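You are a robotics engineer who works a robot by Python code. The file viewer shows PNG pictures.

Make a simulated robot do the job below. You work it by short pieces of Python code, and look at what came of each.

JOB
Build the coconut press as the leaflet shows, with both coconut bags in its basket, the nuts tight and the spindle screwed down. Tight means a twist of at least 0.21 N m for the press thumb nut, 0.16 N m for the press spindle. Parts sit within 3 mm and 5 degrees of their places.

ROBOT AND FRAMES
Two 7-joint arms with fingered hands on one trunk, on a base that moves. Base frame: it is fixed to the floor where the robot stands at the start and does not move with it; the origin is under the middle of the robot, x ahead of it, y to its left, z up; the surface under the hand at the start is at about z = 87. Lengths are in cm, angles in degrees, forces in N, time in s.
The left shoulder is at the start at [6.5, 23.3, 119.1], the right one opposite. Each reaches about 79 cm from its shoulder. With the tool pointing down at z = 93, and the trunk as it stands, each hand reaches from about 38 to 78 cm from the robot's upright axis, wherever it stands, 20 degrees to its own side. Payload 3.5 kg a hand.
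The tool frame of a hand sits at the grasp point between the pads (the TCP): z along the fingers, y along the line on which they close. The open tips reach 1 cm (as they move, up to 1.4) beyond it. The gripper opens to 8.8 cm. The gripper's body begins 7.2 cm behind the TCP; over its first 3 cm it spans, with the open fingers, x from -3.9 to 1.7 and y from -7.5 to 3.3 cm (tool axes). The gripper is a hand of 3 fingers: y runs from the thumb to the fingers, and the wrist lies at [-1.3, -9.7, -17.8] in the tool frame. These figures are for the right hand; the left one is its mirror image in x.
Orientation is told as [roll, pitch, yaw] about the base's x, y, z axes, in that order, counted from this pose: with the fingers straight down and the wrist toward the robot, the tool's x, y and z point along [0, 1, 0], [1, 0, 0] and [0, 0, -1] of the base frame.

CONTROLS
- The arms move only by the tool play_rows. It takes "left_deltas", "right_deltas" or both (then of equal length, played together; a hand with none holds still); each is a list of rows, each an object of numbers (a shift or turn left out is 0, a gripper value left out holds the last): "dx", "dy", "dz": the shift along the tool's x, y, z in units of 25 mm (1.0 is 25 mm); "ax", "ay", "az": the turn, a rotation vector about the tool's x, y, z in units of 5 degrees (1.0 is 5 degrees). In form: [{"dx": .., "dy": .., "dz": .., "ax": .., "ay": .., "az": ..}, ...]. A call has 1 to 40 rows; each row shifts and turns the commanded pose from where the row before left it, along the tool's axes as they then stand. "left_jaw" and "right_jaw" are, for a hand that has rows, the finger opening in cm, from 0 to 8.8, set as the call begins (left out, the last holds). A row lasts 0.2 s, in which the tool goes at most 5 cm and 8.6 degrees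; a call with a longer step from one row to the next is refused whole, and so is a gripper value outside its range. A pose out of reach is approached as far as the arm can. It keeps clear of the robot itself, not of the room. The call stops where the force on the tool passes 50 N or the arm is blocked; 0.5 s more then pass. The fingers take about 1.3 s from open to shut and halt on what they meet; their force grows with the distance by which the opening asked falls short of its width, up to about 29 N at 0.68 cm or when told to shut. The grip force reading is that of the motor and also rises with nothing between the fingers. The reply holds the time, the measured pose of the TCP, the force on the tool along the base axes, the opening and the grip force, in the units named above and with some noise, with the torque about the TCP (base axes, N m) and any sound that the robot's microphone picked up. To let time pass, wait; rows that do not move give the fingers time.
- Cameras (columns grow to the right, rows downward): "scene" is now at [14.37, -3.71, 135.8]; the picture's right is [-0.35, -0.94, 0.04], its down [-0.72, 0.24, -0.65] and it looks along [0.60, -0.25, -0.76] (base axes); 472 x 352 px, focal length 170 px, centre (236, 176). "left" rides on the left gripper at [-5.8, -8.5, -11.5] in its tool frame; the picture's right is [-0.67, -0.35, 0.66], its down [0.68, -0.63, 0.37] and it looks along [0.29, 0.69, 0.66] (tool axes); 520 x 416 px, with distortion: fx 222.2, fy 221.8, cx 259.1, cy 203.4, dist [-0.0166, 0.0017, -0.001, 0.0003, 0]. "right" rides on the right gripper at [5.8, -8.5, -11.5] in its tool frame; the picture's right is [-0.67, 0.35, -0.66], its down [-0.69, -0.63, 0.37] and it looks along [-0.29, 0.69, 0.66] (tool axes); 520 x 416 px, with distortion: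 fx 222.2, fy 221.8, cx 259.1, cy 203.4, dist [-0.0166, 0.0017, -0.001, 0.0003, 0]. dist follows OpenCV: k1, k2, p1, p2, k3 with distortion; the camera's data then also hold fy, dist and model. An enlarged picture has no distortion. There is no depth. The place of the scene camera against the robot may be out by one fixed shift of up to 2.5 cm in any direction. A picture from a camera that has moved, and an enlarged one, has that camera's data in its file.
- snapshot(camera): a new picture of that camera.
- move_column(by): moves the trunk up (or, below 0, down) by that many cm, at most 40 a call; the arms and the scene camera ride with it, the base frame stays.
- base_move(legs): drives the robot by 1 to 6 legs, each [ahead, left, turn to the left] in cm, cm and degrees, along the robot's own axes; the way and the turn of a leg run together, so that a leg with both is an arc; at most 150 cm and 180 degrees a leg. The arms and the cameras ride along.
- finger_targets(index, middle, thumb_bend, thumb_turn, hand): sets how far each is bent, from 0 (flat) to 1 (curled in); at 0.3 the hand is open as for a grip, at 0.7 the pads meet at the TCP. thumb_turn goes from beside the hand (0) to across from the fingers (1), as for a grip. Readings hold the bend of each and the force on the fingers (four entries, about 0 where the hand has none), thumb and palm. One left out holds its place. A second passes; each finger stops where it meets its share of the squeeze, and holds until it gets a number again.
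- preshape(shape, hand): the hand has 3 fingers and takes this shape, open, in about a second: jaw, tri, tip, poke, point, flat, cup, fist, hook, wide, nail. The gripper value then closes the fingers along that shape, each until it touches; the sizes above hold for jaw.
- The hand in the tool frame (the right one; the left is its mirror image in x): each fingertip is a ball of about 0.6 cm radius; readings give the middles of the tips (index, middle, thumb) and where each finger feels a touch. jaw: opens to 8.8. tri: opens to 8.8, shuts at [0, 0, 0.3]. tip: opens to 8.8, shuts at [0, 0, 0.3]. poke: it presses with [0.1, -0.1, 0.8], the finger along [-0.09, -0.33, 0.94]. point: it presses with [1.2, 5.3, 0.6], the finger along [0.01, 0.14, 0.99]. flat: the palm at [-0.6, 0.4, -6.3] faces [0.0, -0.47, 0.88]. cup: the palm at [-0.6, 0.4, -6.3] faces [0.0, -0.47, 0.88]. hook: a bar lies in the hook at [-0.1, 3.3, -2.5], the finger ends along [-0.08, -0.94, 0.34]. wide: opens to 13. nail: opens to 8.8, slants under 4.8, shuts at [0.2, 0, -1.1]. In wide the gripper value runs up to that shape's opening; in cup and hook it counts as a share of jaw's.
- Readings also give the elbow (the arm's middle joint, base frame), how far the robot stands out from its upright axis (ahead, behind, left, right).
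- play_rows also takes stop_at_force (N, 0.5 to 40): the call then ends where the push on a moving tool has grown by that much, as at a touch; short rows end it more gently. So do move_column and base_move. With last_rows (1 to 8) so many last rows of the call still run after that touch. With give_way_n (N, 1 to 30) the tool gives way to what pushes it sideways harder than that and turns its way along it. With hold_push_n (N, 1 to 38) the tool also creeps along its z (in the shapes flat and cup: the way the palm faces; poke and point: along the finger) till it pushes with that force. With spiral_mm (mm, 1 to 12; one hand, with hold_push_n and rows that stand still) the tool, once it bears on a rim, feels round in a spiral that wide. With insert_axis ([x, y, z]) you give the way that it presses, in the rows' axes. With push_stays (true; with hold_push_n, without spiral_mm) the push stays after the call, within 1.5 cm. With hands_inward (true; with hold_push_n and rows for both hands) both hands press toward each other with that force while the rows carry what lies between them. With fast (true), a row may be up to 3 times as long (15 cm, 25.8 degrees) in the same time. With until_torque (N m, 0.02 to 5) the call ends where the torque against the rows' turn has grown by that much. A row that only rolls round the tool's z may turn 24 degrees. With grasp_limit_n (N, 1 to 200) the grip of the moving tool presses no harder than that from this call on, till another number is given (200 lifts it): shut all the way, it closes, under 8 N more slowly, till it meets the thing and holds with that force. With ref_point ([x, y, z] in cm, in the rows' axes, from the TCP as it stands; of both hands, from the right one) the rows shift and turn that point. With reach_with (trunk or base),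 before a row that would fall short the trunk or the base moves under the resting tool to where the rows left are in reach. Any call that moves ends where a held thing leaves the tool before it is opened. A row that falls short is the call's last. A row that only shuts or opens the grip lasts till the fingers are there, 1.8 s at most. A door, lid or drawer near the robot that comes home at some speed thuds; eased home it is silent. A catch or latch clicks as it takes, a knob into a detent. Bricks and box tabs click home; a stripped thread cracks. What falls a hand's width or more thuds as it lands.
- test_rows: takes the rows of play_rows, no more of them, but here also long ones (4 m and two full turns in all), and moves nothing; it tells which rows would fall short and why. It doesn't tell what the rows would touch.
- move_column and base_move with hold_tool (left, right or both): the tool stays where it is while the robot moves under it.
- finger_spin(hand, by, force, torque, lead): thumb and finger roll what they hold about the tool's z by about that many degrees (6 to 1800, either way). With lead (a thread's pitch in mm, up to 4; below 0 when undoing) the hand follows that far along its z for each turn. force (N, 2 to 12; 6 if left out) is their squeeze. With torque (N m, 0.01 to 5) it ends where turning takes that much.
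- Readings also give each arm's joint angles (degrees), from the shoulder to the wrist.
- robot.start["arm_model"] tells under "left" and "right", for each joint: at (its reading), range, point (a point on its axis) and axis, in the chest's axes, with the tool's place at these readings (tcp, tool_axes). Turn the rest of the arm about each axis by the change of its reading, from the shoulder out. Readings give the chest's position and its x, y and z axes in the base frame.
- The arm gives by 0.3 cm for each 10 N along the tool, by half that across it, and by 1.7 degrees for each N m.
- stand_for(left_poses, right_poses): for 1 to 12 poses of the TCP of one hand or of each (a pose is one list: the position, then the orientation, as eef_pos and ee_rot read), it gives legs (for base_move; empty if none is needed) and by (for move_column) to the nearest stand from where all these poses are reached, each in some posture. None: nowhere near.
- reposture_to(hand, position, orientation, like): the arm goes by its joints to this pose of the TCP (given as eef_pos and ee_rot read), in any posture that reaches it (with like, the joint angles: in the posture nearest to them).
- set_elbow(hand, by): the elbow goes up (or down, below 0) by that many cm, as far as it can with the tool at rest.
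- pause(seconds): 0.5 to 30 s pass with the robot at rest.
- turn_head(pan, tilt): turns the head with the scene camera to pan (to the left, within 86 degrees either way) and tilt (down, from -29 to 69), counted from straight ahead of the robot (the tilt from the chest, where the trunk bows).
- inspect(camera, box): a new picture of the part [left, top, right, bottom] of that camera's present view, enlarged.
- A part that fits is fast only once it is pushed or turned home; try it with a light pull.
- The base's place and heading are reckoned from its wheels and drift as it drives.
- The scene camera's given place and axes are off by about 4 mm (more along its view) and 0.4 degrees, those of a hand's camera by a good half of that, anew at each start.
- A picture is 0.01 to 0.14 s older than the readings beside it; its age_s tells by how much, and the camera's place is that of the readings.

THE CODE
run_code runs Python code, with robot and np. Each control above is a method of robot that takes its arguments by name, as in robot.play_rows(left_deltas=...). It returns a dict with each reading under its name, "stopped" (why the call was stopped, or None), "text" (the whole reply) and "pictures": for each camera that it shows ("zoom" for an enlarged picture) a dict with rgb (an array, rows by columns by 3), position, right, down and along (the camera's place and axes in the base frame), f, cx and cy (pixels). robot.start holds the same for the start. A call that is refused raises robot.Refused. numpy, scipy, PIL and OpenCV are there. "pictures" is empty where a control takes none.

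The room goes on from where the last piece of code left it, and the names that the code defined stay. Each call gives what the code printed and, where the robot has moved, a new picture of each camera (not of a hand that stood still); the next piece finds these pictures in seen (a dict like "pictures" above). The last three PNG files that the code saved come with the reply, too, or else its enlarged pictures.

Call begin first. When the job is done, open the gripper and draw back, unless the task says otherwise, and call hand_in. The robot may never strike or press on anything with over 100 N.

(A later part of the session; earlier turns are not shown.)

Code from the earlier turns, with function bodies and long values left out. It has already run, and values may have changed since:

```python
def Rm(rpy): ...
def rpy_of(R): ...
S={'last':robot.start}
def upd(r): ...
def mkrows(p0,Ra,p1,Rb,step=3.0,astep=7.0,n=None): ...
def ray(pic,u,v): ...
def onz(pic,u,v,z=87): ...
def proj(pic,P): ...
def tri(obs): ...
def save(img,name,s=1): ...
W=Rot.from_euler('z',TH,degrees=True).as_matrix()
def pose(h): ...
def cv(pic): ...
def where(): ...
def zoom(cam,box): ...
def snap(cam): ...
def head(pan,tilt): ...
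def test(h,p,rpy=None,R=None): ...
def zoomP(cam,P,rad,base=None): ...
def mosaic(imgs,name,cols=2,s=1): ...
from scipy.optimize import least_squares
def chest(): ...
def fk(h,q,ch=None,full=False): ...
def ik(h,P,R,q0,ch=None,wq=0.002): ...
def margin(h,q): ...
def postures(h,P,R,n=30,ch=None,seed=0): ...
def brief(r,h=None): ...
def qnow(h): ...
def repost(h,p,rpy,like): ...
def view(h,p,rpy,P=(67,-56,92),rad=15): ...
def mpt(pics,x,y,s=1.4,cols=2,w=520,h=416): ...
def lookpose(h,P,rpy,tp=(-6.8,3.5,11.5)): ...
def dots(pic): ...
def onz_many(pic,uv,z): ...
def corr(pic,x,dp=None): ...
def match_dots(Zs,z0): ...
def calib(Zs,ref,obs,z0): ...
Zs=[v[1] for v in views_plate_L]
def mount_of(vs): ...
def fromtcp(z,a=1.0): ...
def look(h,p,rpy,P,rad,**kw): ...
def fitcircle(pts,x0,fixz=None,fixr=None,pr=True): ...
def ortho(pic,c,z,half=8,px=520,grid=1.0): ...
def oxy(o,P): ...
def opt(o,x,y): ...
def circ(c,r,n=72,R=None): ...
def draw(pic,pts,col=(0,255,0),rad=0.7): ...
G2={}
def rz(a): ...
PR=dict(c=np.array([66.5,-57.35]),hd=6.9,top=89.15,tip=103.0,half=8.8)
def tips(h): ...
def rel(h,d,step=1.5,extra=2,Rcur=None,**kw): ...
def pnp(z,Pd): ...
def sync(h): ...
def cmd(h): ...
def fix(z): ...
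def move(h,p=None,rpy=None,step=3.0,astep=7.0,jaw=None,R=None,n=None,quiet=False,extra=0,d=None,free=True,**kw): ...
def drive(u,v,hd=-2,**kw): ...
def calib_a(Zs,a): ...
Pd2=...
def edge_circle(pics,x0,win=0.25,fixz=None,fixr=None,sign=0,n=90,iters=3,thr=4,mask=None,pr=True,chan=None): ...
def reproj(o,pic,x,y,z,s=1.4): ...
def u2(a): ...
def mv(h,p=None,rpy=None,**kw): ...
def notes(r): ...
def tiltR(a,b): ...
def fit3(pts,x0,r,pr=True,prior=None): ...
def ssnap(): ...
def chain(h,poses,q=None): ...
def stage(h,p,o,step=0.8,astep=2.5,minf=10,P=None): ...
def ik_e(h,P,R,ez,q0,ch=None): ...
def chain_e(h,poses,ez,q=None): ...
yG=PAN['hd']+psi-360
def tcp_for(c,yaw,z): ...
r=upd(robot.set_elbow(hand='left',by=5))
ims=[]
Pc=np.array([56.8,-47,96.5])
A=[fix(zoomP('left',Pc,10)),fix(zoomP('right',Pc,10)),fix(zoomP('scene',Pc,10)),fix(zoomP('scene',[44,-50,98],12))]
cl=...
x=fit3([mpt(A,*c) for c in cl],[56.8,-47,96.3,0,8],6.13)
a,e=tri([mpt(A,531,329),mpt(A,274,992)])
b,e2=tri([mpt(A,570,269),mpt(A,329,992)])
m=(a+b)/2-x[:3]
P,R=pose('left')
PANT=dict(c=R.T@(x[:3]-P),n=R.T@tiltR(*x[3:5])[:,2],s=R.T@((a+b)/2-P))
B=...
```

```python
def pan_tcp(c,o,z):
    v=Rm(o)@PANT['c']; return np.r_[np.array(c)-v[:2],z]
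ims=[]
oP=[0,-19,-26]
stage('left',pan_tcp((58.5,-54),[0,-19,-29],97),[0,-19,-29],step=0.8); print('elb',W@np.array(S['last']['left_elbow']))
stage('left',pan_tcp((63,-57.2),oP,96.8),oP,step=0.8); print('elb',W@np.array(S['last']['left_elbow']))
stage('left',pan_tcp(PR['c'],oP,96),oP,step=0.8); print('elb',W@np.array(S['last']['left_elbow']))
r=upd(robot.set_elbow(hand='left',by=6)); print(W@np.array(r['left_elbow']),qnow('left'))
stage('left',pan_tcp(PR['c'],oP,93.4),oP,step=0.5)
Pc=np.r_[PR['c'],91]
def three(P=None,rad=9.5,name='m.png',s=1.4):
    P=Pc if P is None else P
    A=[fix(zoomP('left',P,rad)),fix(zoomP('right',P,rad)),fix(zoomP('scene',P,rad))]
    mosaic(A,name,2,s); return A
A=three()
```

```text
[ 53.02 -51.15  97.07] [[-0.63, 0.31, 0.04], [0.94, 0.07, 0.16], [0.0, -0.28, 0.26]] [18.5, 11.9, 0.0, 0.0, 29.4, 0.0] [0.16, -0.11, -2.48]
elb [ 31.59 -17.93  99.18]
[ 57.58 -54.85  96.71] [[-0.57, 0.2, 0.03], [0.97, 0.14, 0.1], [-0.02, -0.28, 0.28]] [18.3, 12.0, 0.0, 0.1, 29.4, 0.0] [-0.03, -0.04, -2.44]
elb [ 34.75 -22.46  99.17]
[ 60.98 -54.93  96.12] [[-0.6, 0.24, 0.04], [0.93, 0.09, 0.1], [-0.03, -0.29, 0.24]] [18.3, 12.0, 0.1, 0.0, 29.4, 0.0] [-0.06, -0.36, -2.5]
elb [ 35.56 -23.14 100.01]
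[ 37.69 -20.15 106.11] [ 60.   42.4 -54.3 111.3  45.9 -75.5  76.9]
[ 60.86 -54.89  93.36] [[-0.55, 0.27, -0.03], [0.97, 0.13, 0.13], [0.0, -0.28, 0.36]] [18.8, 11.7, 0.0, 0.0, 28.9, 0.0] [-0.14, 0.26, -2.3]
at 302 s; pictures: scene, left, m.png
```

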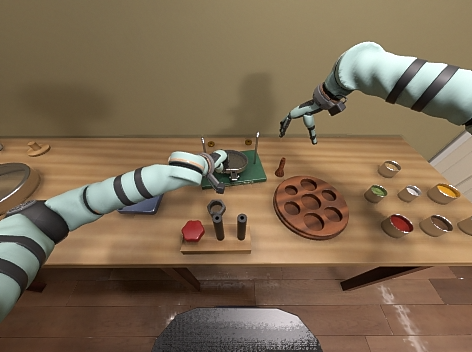

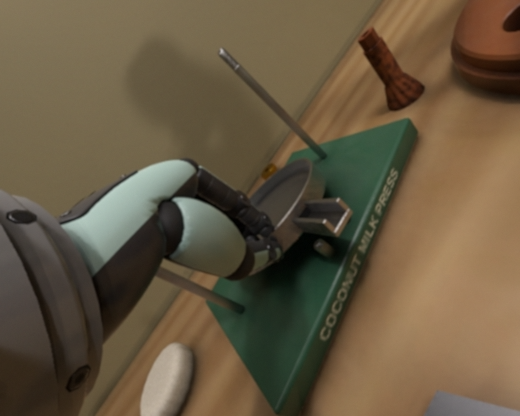

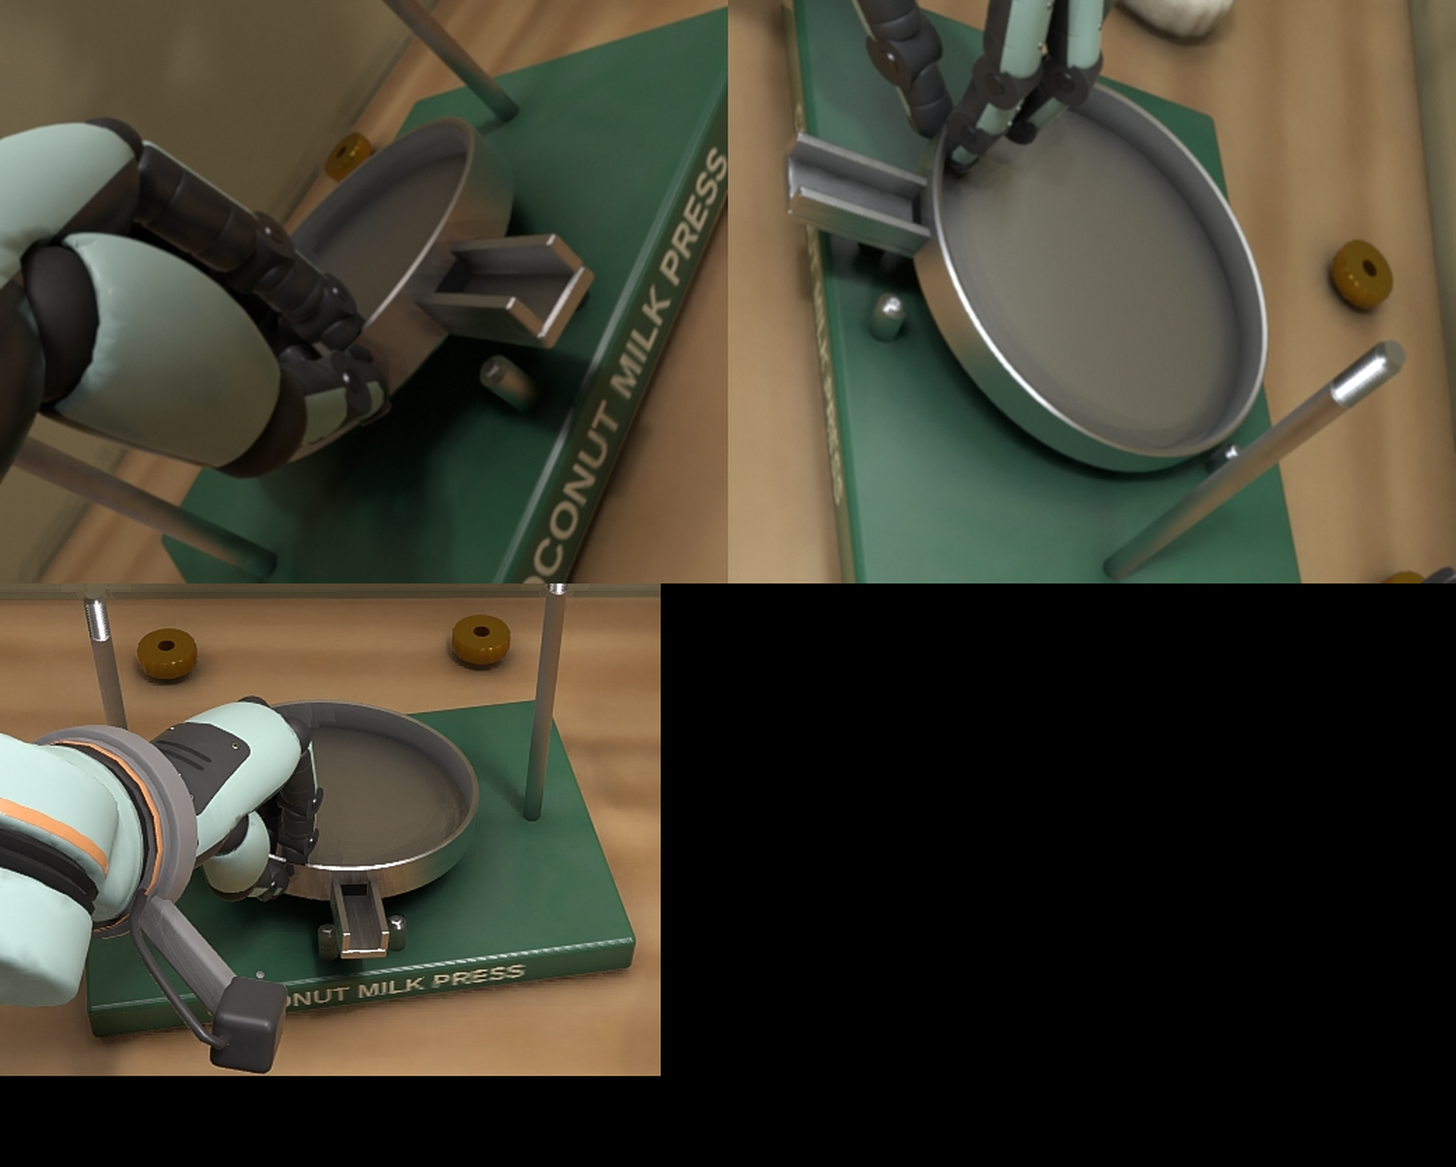

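```python
def pw(x,y,z): return np.r_[PR['c'],0]+rz(PR['hd'])@np.array([x,y,z],float)
def pl(P): return rz(-PR['hd'])@(np.array(P[:3])-np.r_[PR['c'],0])
def PM():
    return dict(footL=pw(0,8.78,89.2),footR=pw(0,-8.78,89.2),tipL=pw(0,8.78,103),tipR=pw(0,-8.78,103),pBL=pw(4.72,4.74,90.5),pBR=pw(4.72,-4.74,90.5),pFL=pw(-6.62,1.43,90.5),pFR=pw(-6.62,-1.43,90.5),
      cBL=pw(7.85,11.3,89.12),cBR=pw(7.85,-11.3,89.12),cFL=pw(-7.85,11.3,89.12),cFR=pw(-7.85,-11.3,89.12),nutR=pw(14.55,-9.5,88.4))
def register(A,k,feat,s=1.4,cols=2,sig=(.25,.3)):
    M=PM(); P=np.array([M[n] for n in feat]); uv=np.array([mpt(A,*xy,s=s,cols=cols)[1:] for xy in feat.values()]); z=A[k]
    pxcm=z['f']/np.mean((P-z['position'])@z['along'])
    sol=least_squares(lambda x:np.r_[(proj(corr(z,np.zeros(6),x),P)-uv).ravel()/pxcm/0.07,x[:3]/sig[0],x[3:]/sig[1]],np.zeros(6),loss='soft_l1')
    print('reg',k,sol.x,'res cm',sol.fun[:-6]*0.07); A[k]=corr(z,np.zeros(6),sol.x)
register(A,0,dict(footR=(508,108),footL=(262,566),pFL=(491,369),cBR=(417,99),cBL=(163,538),nutR=(346,152)))
register(A,1,dict(pFR=(890,302),pBR=(1232,451),footR=(1115,569),tipR=(1392,350),cBL=(1213,118)))
register(A,2,dict(pFL=(326,930),pFR=(397,921),footR=(533,816),nutR=(481,631),cBR=(550,700),cFR=(635,937),cFL=(88,1010)))
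cl=[(292,232),(350,168),(410,127),(450,117),(473,140),(465,195),(435,255),(400,300),(372,328),
(1100,84),(1170,132),(1230,215),(1262,290),(1267,345),(1250,405),(1210,446),(1160,457),(1090,440),(1020,385),(965,310),(935,230),(938,160),
(280,703),(330,700),(400,713),(455,745),(479,795),(462,835),(410,862),(340,870),(290,864)]
x=fit3([mpt(A,*c) for c in cl],[66.5,-57.3,92.6,4,5],6.13)
a,e=tri([mpt(A,511,297),mpt(A,800,133),mpt(A,344,935)]); b,e2=tri([mpt(A,554,235),mpt(A,801,191),mpt(A,386,932)]); m=(a+b)/2-x[:3]
print(pl(a),pl(b),e,e2,'spout',np.degrees(np.arctan2(m[1],m[0]))%360-PR['hd'])
n=tiltR(*x[3:5])[:,2]; print('top centre',pl(x),'bottom centre',pl(x[:3]-1.7*n))
B=[draw(draw(z,circ(x,6.13,R=tiltR(*x[3:5]))),list(PM().values()),(255,0,0),1.2) for z in A[:3]]
mosaic(B,'m.png',3,1)
```

```text
reg 0 [ 0.06  0.03 -0.44  0.23 -0.74 -0.05] res cm [ 0.06  0.05  0.08 -0.07  0.    0.04 -0.01 -0.05 -0.13 -0.02 -0.14  0.03]
reg 1 [-0.33  0.05 -0.21  0.14 -0.15 -0.15] res cm [-0.03  0.01  0.1   0.04 -0.01 -0.05 -0.06 -0.    0.07 -0.01]
reg 2 [ 0.11  0.03 -0.33  0.2  -0.22  0.02] res cm [ 0.06  0.06 -0.02  0.1  -0.01 -0.08  0.04 -0.   -0.16 -0.06 -0.05  0.09  0.05 -0.19]
circle3 [ 66.55 -57.26  92.53   4.8    6.17] rms 0.144
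[-9.32  0.99 93.32] [-9.34 -0.56 93.12] [0.14, 0.09, 0.09] [0.11, 0.05, 0.06] spout 179.20902179665939
top centre [ 0.06  0.08 92.53] bottom centre [-0.11  0.25 90.85]
at 302 s; pictures: m.png
```

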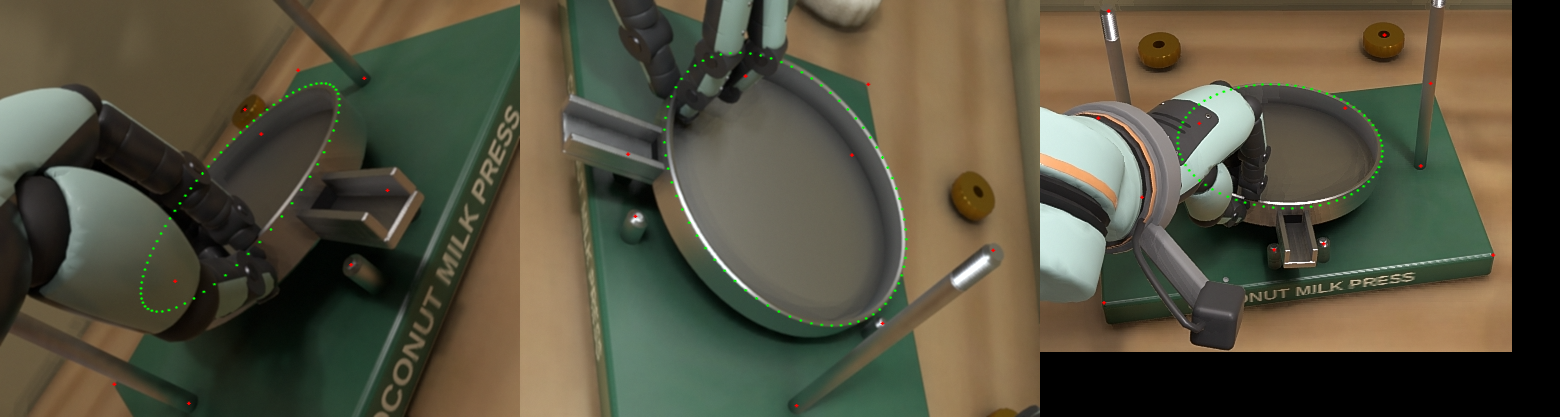

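```python
def dp(x,y,z): return rz(PR['hd'])@np.array([x,y,z],float)
move('left',d=dp(0.05,-0.17,0),quiet=True,free=False)
for i in range(2):
    r=move('left',d=[0,0,-0.8],step=0.2,extra=3,stop_at_force=4.5,free=False); print(r.get('left_mean force'))
    if r['stopped']: break
A=three(s=1.2)
```

```text
left pos [ 60.97 -55.05  92.6 ] rot [  0.1 -18.8 -26.2] F [-0.13  0.06 -1.5 ] T [0.06 0.1  0.04] gap 0.0 gf 29.0 ff [18.7, 11.6, 0.0, 0.0, 28.9, 0.0] q [ 57  41 -56 109  40 -71  76]
[0.14, -0.2, -2.74]
left pos [ 60.91 -55.07  91.84] rot [  0.1 -18.9 -26.2] F [-0.74  0.26 -1.4 ] T [-0.02  0.05  0.  ] gap 0.0 gf 29.2 ff [17.0, 11.3, 0.0, 0.1, 28.0, 0.0] q [ 56  40 -57 108  39 -70  76]
[-0.48, 0.53, -1.95]
at 305 s; pictures: scene, left, m.png
```

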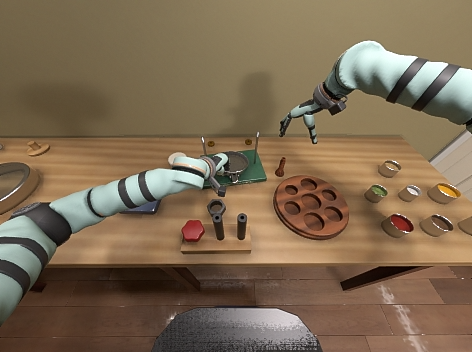

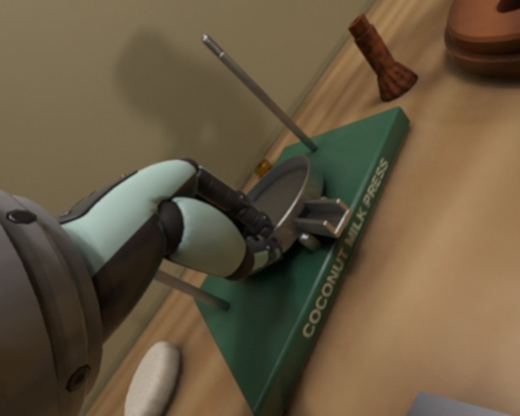

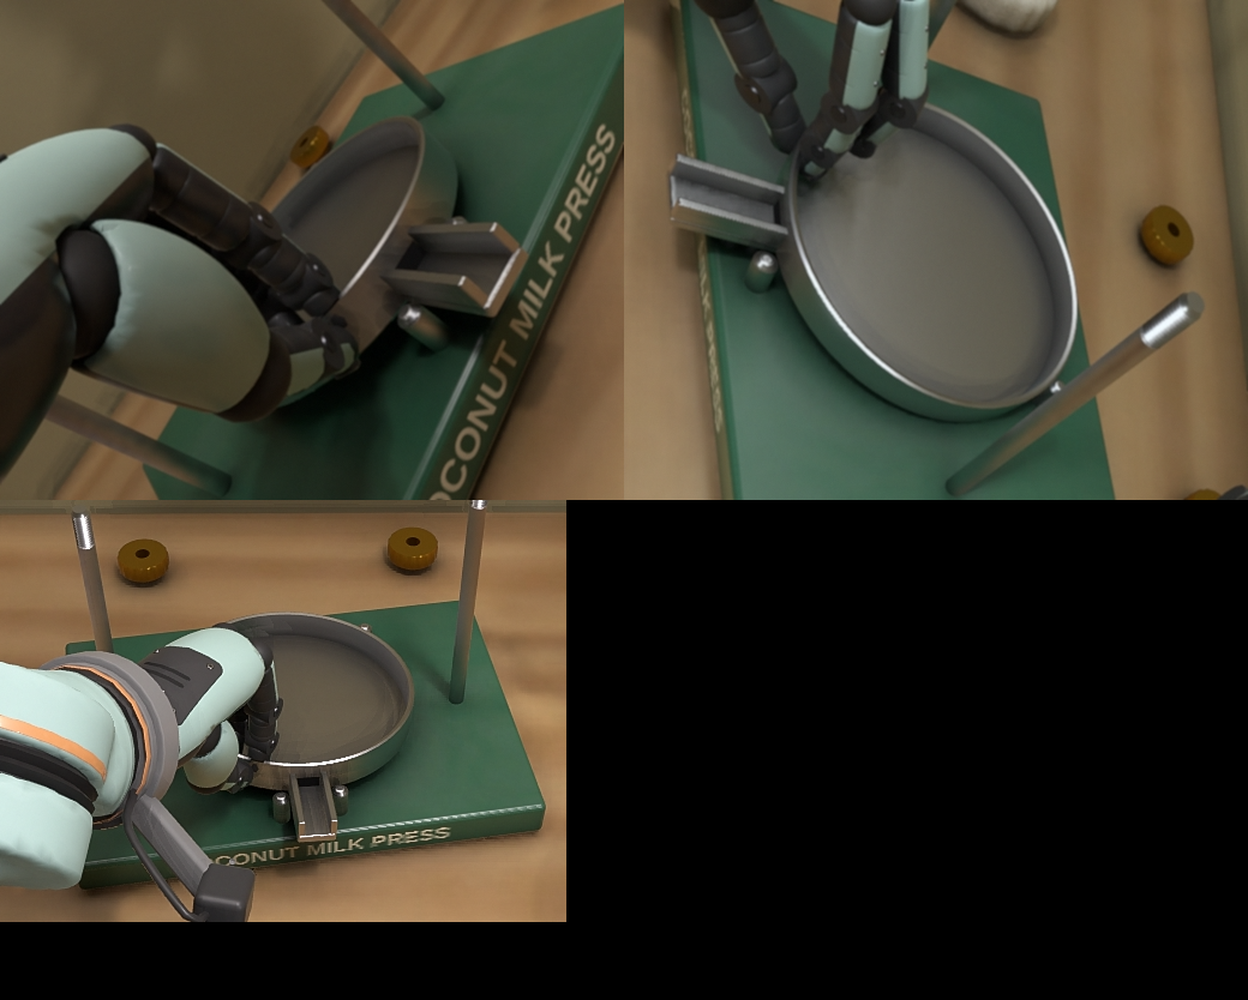

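```python
r=move('left',d=[0,0,-0.7],rpy=[0,-17,-26],step=0.15,extra=3,stop_at_force=4.5,free=False); print(r.get('left_mean force'))
if not r['stopped']:
    r=move('left',d=[0,0,-0.9],rpy=[0,-14,-26],step=0.12,extra=3,stop_at_force=4.0,free=False); print(r.get('left_mean force'))
A=three(s=1.2)
```

```text
left pos [ 61.   -55.05  91.09] rot [  0.2 -17.3 -25.8] F [-0.55  1.18 -2.3 ] T [-0.    0.03  0.01] gap 0.0 gf 29.3 ff [16.4, 10.7, 0.1, 0.0, 27.1, 0.0] q [ 57  40 -57 107  40 -71  76]
[-0.61, 0.97, -1.57]
left pos [ 61.2  -55.2   90.59] rot [  0.1 -14.6 -25.8] F [ 0.43 -1.44 -0.9 ] T [-0.04  0.03  0.03] gap 0.0 gf 29.2 ff [17.3, 11.1, 0.0, 0.1, 27.0, 0.0] q [ 58  40 -58 105  44 -72  75]
STOPPED stopped in row 9 (left hand): the force on the tool changed by as much as was asked; the commanded pose now li
None
at 309 s; pictures: scene, left, m.png
```

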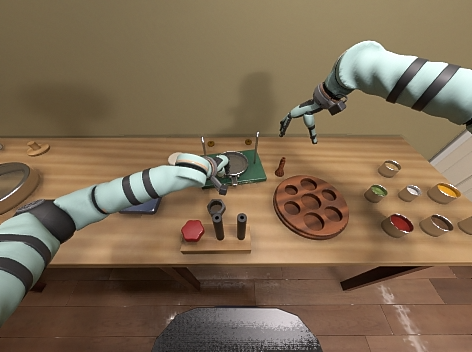

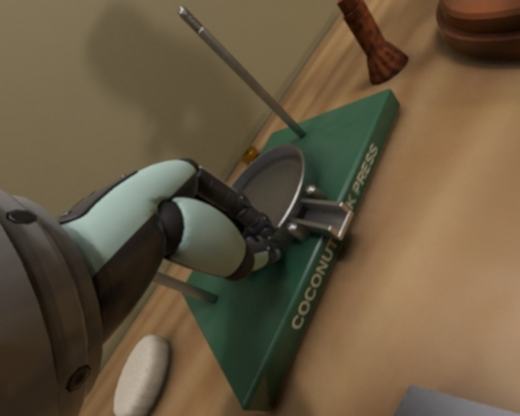

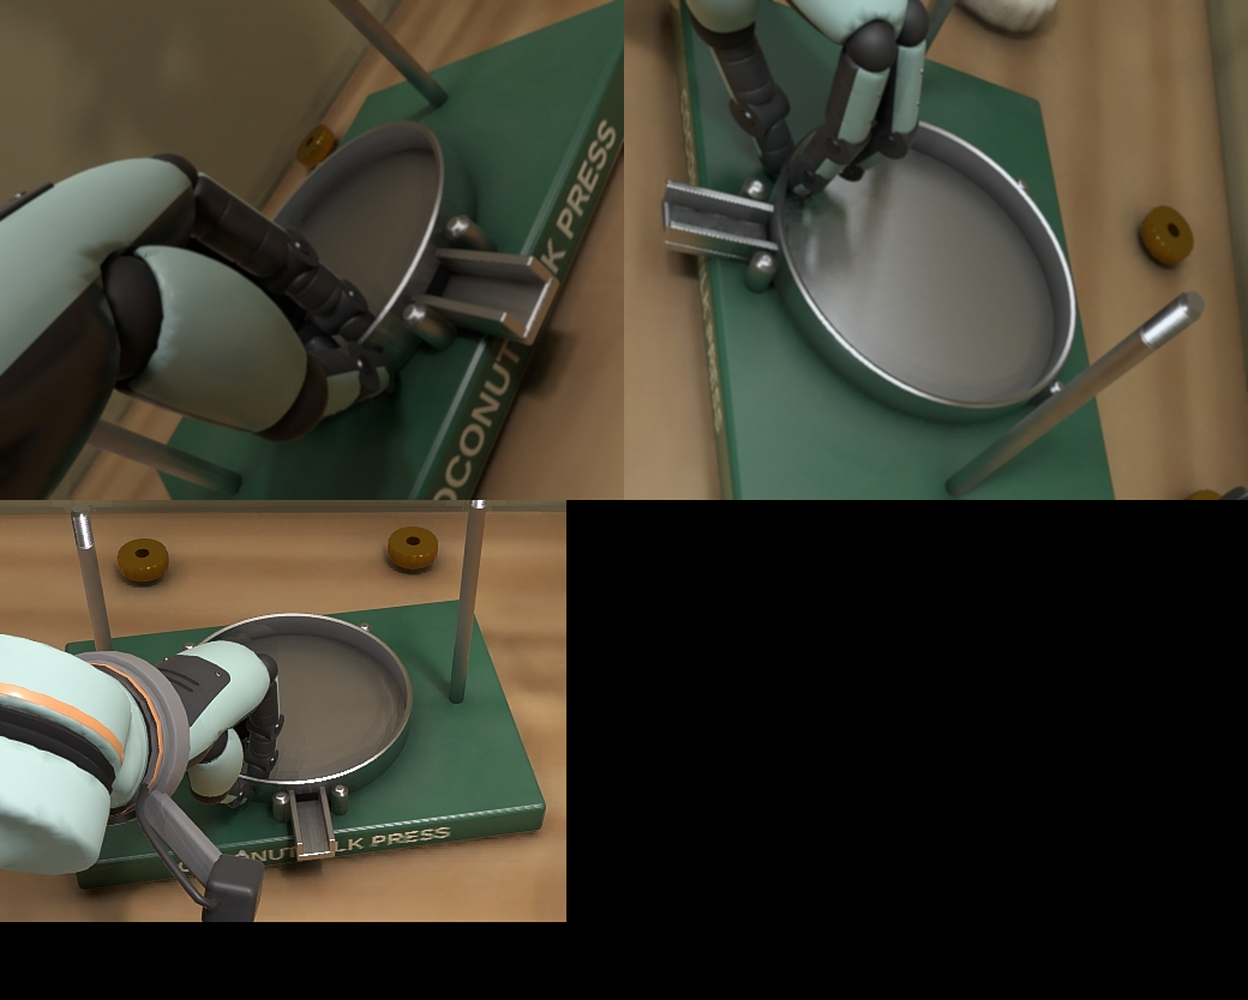

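```python
r=move('left',d=[0,0,0.15],jaw=1.6,extra=5,free=False)
mv('left',d=[0,0,4],step=0.8)
mv('left',d=[-2,0,9],rpy=[0,-5,-20],step=1.5); 
r=upd(robot.set_elbow(hand='left',by=6)); print(W@np.array(r['left_elbow']),qnow('left'))
mv('left',[61,-50,110],[0,10,-15],jaw=8.8,extra=2)
A=three(P=np.r_[PR['c'],90],rad=11)
```

```text
left pos [ 61.2  -54.94  90.69] rot [  0.1 -14.7 -25.8] F [-0.35  0.94 -0.2 ] T [-0.01 -0.01  0.02] gap 1.74 gf 0.1 ff [0.1, 0.0, 0.1, 0.1, 0.1, 0.0] q [ 58  40 -57 105  44 -72  75]
[ 41.55 -22.14 119.94] [ 88.7  48.8 -68.5 109.5  79.7 -86.1  91.9]
at 316 s; pictures: scene, left, m.png
```

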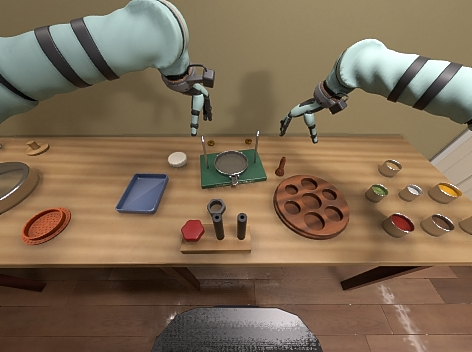

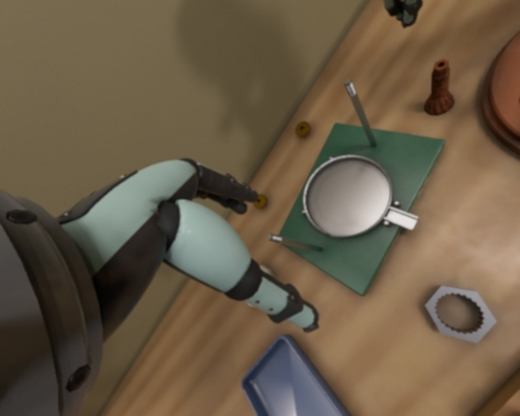

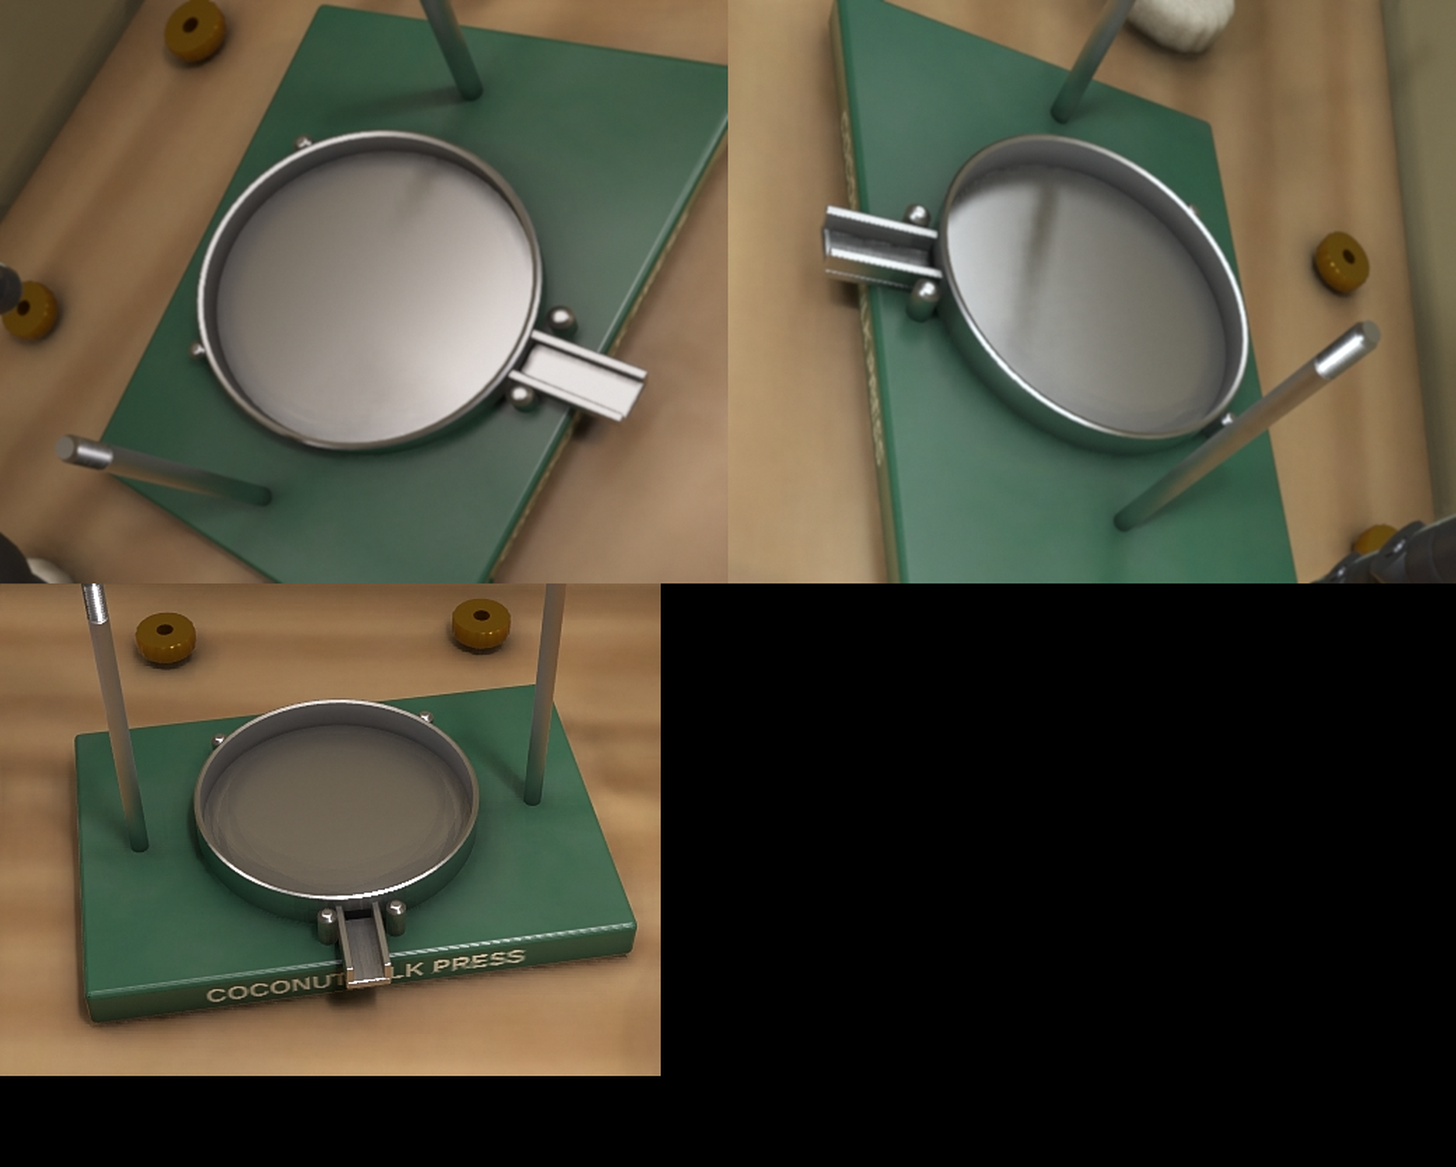

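```python
Zq=[fix(z) for z in Zs]
c0=Pd2.mean(0); print(c0)
cl=[(88,195),(130,95),(240,54),(340,85),(375,160),(340,250),(215,304),(120,270),(560,170),(610,80),(715,47),(830,85),(879,175),(830,275),(720,308),(600,260),(1051,175),(1090,75),(1168,41),(1255,85),(1294,180),(1260,280),(1180,314),(1090,270)]
xc=fitcircle([mpt(Zq,*c,s=0.9,cols=3) for c in cl],[45,-3,88.5,4.4])
xc=edge_circle(Zq,xc,win=0.12,thr=2)
orange=lambda im:(im[...,0]-im[...,1])/(im[...,0]+6)*200
xo=edge_circle(Zq,[xc[0],xc[1],87.4,5.7],win=0.3,sign=-1,chan=orange,fixz=87.4)
xi=edge_circle(Zq,[xc[0],xc[1],xc[2],xc[3]-0.35],win=0.15,thr=2,fixz=xc[2])
mosaic([draw(draw(draw(z,circ(xc,xc[3])),circ(xo,xo[3]),(0,0,255)),circ(xi,xi[3]),(255,255,0)) for z in (Zq[0],Zq[2],Zq[4],Zq[7])],'m.png',2,1.3)
register(A,0,dict(footR=(470,92),footL=(263,497),pFL=(521,395),pFR=(561,315),pBL=(197,350),pBR=(303,143),tipL=(68,448),cBR=(323,5),nutR=(190,22)))
register(A,1,dict(pFR=(925,290),pFL=(916,212),pBR=(1228,419),footR=(1125,521),footL=(1061,113),tipR=(1367,332),cBL=(1210,124)))
register(A,2,dict(pFL=(328,915),pFR=(396,907),pBL=(218,739),pBR=(427,716),footR=(532,799),footL=(139,845),nutR=(481,615),cBL=(76,735),cFR=(636,922),cFL=(87,994)))
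cl=[(198,300),(230,200),(300,146),(380,131),(470,160),(530,225),(543,285),(480,405),(370,449),(260,425),(940,240),(965,165),(1045,134),(1150,170),(1230,260),(1250,340),(1215,420),(1150,440),(1050,405),(970,320),(194,805),(230,735),(335,700),(440,730),(480,800),(445,865),(335,899),(235,870)]
xp=fit3([mpt(A,*c) for c in cl],[66.5,-57.3,90.8,0,0],6.13); print(pl(xp))
```

```text
[45.72 -2.71 87.39]
circle [45.65 -2.77 88.85  4.67] rms 0.092
edge circle [45.72 -2.72 88.81  4.7 ] n 608 med 0.02
edge circle [45.7  -2.73 87.4   5.8 ] n 701 med 0.028
edge circle [45.69 -2.81 88.81  4.33] n 632 med 0.03
reg 0 [-0.04  0.01  0.04  0.09 -0.09 -0.25] res cm [ 0.09 -0.03 -0.07 -0.06 -0.03  0.04  0.03  0.13  0.03 -0.03  0.03 -0.01  0.01 -0.01 -0.08 -0.04 -0.05  0.14]
reg 1 [-0.39  0.11 -0.05  0.02 -0.06 -0.29] res cm [ 0.   -0.04 -0.   -0.    0.07  0.03 -0.04  0.02 -0.02  0.04 -0.04 -0.02  0.07 -0.01]
reg 2 [ 0.18  0.07 -0.4   0.4  -0.24 -0.29] res cm [-0.06  0.08  0.01  0.05  0.08  0.04 -0.08  0.04  0.02 -0.06  0.03 -0.03 -0.05 -0.04  0.06 -0.08 -0.03  0.02  0.   -0.04]
circle3 [ 66.61 -57.29  90.86   0.91  -1.34] rms 0.101
[ 0.11  0.04 90.86]
at 316 s; pictures: m.png
```

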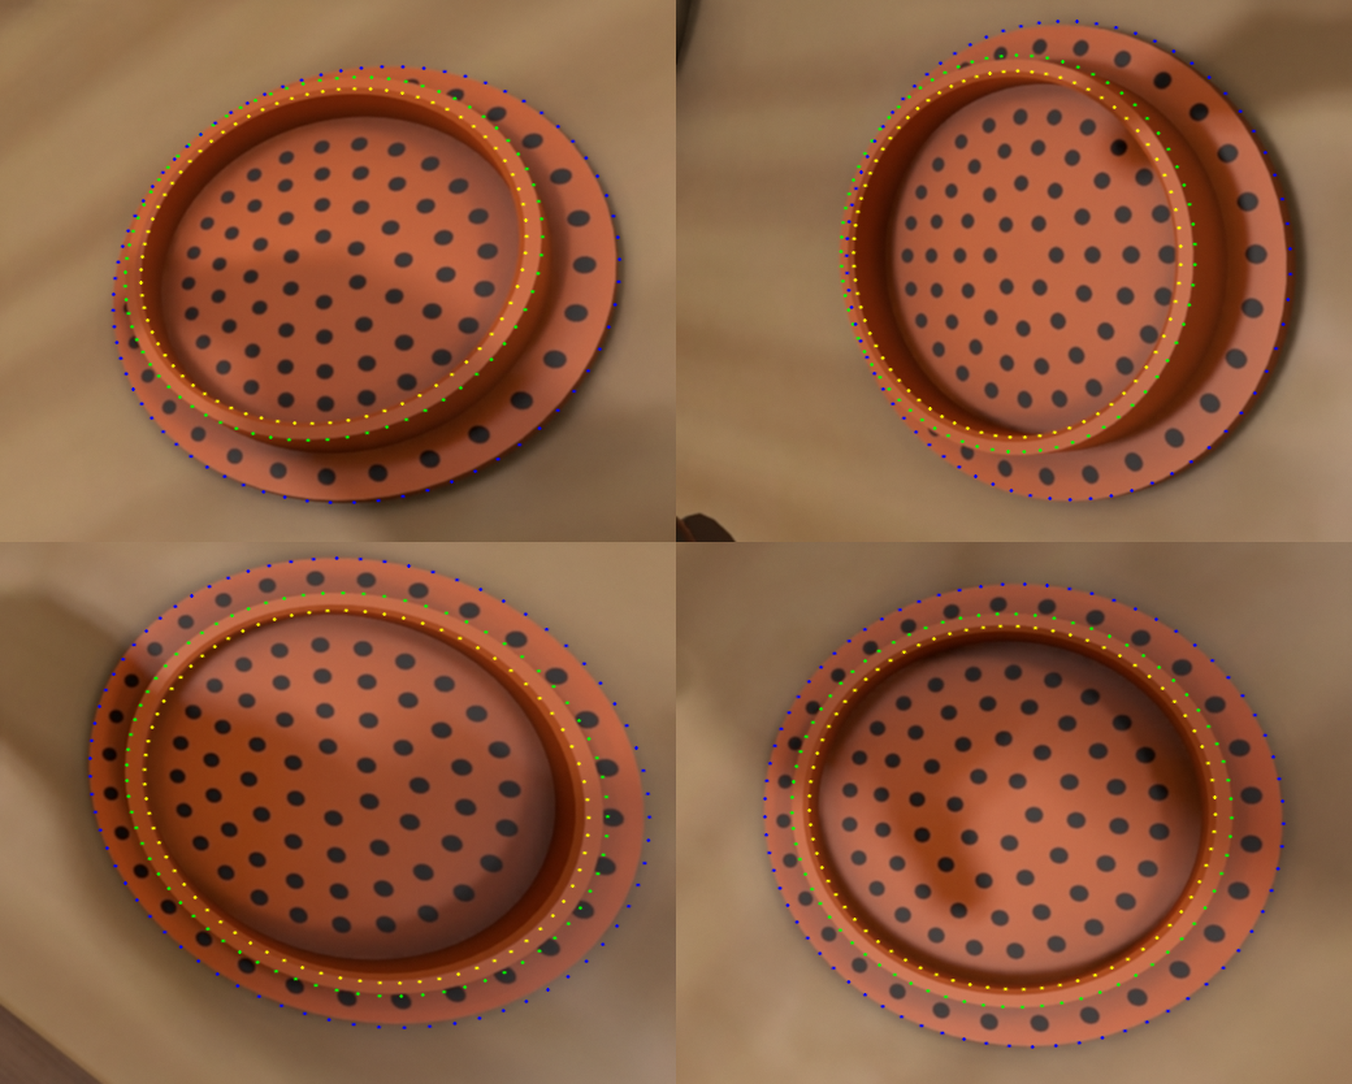

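```python
PLATE=dict(c=np.array([45.71,-2.72,87.4]),dots=Pd2-np.array([45.71,-2.72,87.39]))
PANc=pw(0.08,0.03,90.86)
yG=35; oG=[0,0,yG]
Tg=PLATE['c']-Rm(oG)@np.array([0.1,0,0])
chain_e('left',[([54,-25,106],[0,0,15]),([*Tg[:2],100],oG),([*Tg[:2],88.3],oG),([50,-20,96],[0,0,20]),([56,-40,96],[0,0,5]),([57,-55,96],[0,0,0]),([66.5,-57.3,92],[0,0,0])],118)
mv('left',[54,-25,108],[0,0,15]); mv('left',[*Tg[:2],97],oG)
r=upd(robot.preshape(shape='wide',hand='left'))
r=move('left',jaw=10.6,extra=6); print(r['left_fingertips'])
mv('left',[*Tg[:2],90.5],oG,step=1.5,extra=1)
r=move('left',[*Tg[:2],87.6],oG,step=0.25,extra=1,stop_at_force=2); print(r.get('left_touch'),tips('left'))
z=fix(zoomP('left',PLATE['c'],8))
mosaic([draw(z,circ([45.71,-2.72,88.8],4.7)),zoomP('scene',Tg+[0,0,1],9)],'m.png',2,1.2)
```

```text
[ 54 -25 106] [ 0  0 15] [  48.   85.  -26.  124.   96. -104.   99.] 0.0 20 elb [ 25.  -6. 118.] wr [ 44. -26. 124.]
[ 45.77  -2.8  100.  ] [ 0  0 35] [ 144.  135. -141.  116.   79.  -77.   75.] 0.0 6 elb [  9.  -4. 118.] wr [ 37.  -7. 118.]
[45.77 -2.8  88.3 ] [ 0  0 35] [-25.  92.   6. 110.  61. -56.  88.] 0.0 34 elb [ 11.  -3. 118.] wr [ 37.  -7. 106.]
[ 50 -20  96] [ 0  0 20] [ 20.  93. -21. 129.  75. -82.  99.] 0.0 15 elb [ 19.  -4. 118.] wr [ 40. -22. 114.]
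[ 56 -40  96] [0 0 5] [ 78.  67. -73. 122.  76. -92. 114.] 0.0 22 elb [ 36. -13. 118.] wr [ 46. -40. 114.]
[ 57 -55  96] [0 0 0] [ 89.  41. -80. 107.  80. -98. 122.] 0.0 37 elb [ 43. -26. 118.] wr [ 47. -54. 114.]
[ 66.5 -57.3  92. ] [0 0 0] [ 94.  30. -90.  78.  77. -74. 104.] 0.0 53 elb [ 44. -32. 118.] wr [ 57. -56. 110.]
left pos [45.88 -2.69 97.03] rot [ 0.1  0.1 34.8] F [-0.12 -0.26  0.1 ] T [ 0.01  0.01 -0.01] gap 10.57 gf 0.0 ff [0.0, 0.0, 0.0, 0.0, 0.1, 0.1] q [ 61 121 -82 117  74 -46  86]
[[-0.49, 5.92, -0.25], [0.91, 5.96, -0.18], [-0.01, -5.94, -0.43]]
left pos [45.83 -2.83 87.58] rot [ 0.1  0.  34.8] F [0.48 0.71 1.1 ] T [ 0.04 -0.02 -0.01] gap 10.7 gf 0.1 ff [0.2, 0.4, 0.0, 0.0, 0.3, 0.0] q [ 54 110 -88 113  48 -40 106]
STOPPED stopped in row 13 (left hand): the force on the tool changed by as much as was asked; the commanded pose now l
[None, [0.91, 5.59, 0.22], None] [[50.88  0.09 87.86]
 [50.21  1.32 87.76]
 [40.92 -6.24 87.93]]
at 330 s; pictures: scene, left, m.png
```

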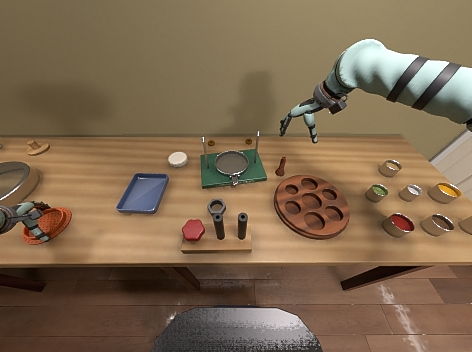

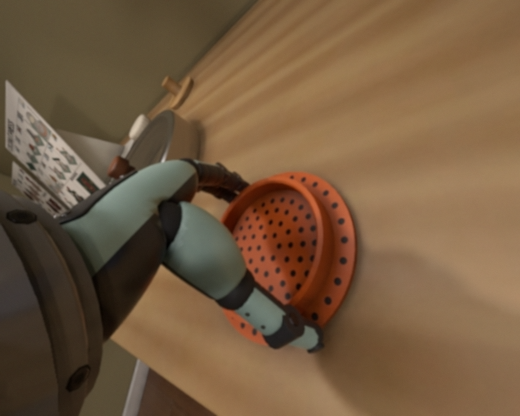

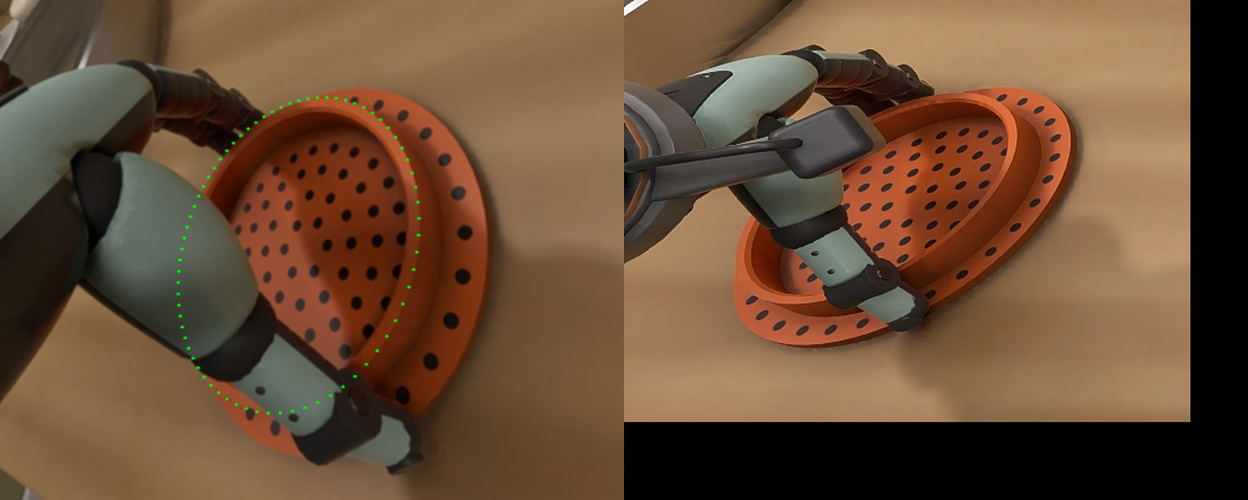

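```python
move('left',d=[0,0,0.7],quiet=True)
r=move('left',jaw=0,extra=8,free=False,grasp_limit_n=14); print(r['left_fingertips'],r.get('left_touch'))
r=move('left',d=[0,0,2],step=0.4,extra=4); print(r['left_fingertips'],r.get('left_touch'),r['left_mean force'])
a=[zoomP('left',PLATE['c']+[0,0,2],8),zoomP('scene',PLATE['c']+[0,0,2],9)]
r=upd(robot.pause(seconds=4)); print(r['left_fingertips'],r.get('left_touch'),r['left_mean force'],r['left_finger forces'])
mosaic(a+[zoomP('left',PLATE['c']+[0,0,2],8),zoomP('scene',PLATE['c']+[0,0,2],9)],'m.png',2,1.1)
```

```text
left pos [45.8  -2.87 88.58] rot [ 0.1  0.  34.9] F [-1.44 -0.43  4.9 ] T [-0.    0.01  0.  ] gap 8.79 gf 5.4 ff [7.3, 1.1, 0.1, 0.1, 8.9, 0.0] q [ 54 111 -88 114  50 -40 104]
[[-0.56, 5.05, 0.19], [0.93, 4.89, 0.39], [-0.02, -5.5, -0.11]] [[-0.5, 4.38, -0.42], [0.9, 4.39, 0.43], [-0.08, -4.89, -0.38]]
left pos [45.83 -2.84 90.36] rot [ 0.1  0.1 34.8] F [ 0.   0.  -0.1] T [ 0.   -0.01 -0.01] gap 8.8 gf 14.4 ff [9.8, 4.6, 0.0, 0.0, 13.7, 0.0] q [ 55 114 -86 115  55 -41 100]
[[-0.54, 5.06, 0.18], [0.92, 4.93, 0.32], [-0.11, -5.31, 0.04]] [[-0.52, 4.5, -0.29], [0.85, 4.48, 0.21], [-0.02, -4.69, -0.23]] [0.06, 0.24, -0.41]
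[[-0.43, 4.92, 0.12], [0.94, 4.87, 0.37], [0.02, -5.45, -0.06]] [[-0.52, 4.35, -0.17], [0.96, 4.43, 0.38], [-0.03, -4.94, -0.21]] [0.04, -0.11, -0.32] [11.9, 4.0, 0.0, 0.1, 15.6, 0.0]
at 339 s; pictures: scene, left, m.png
```

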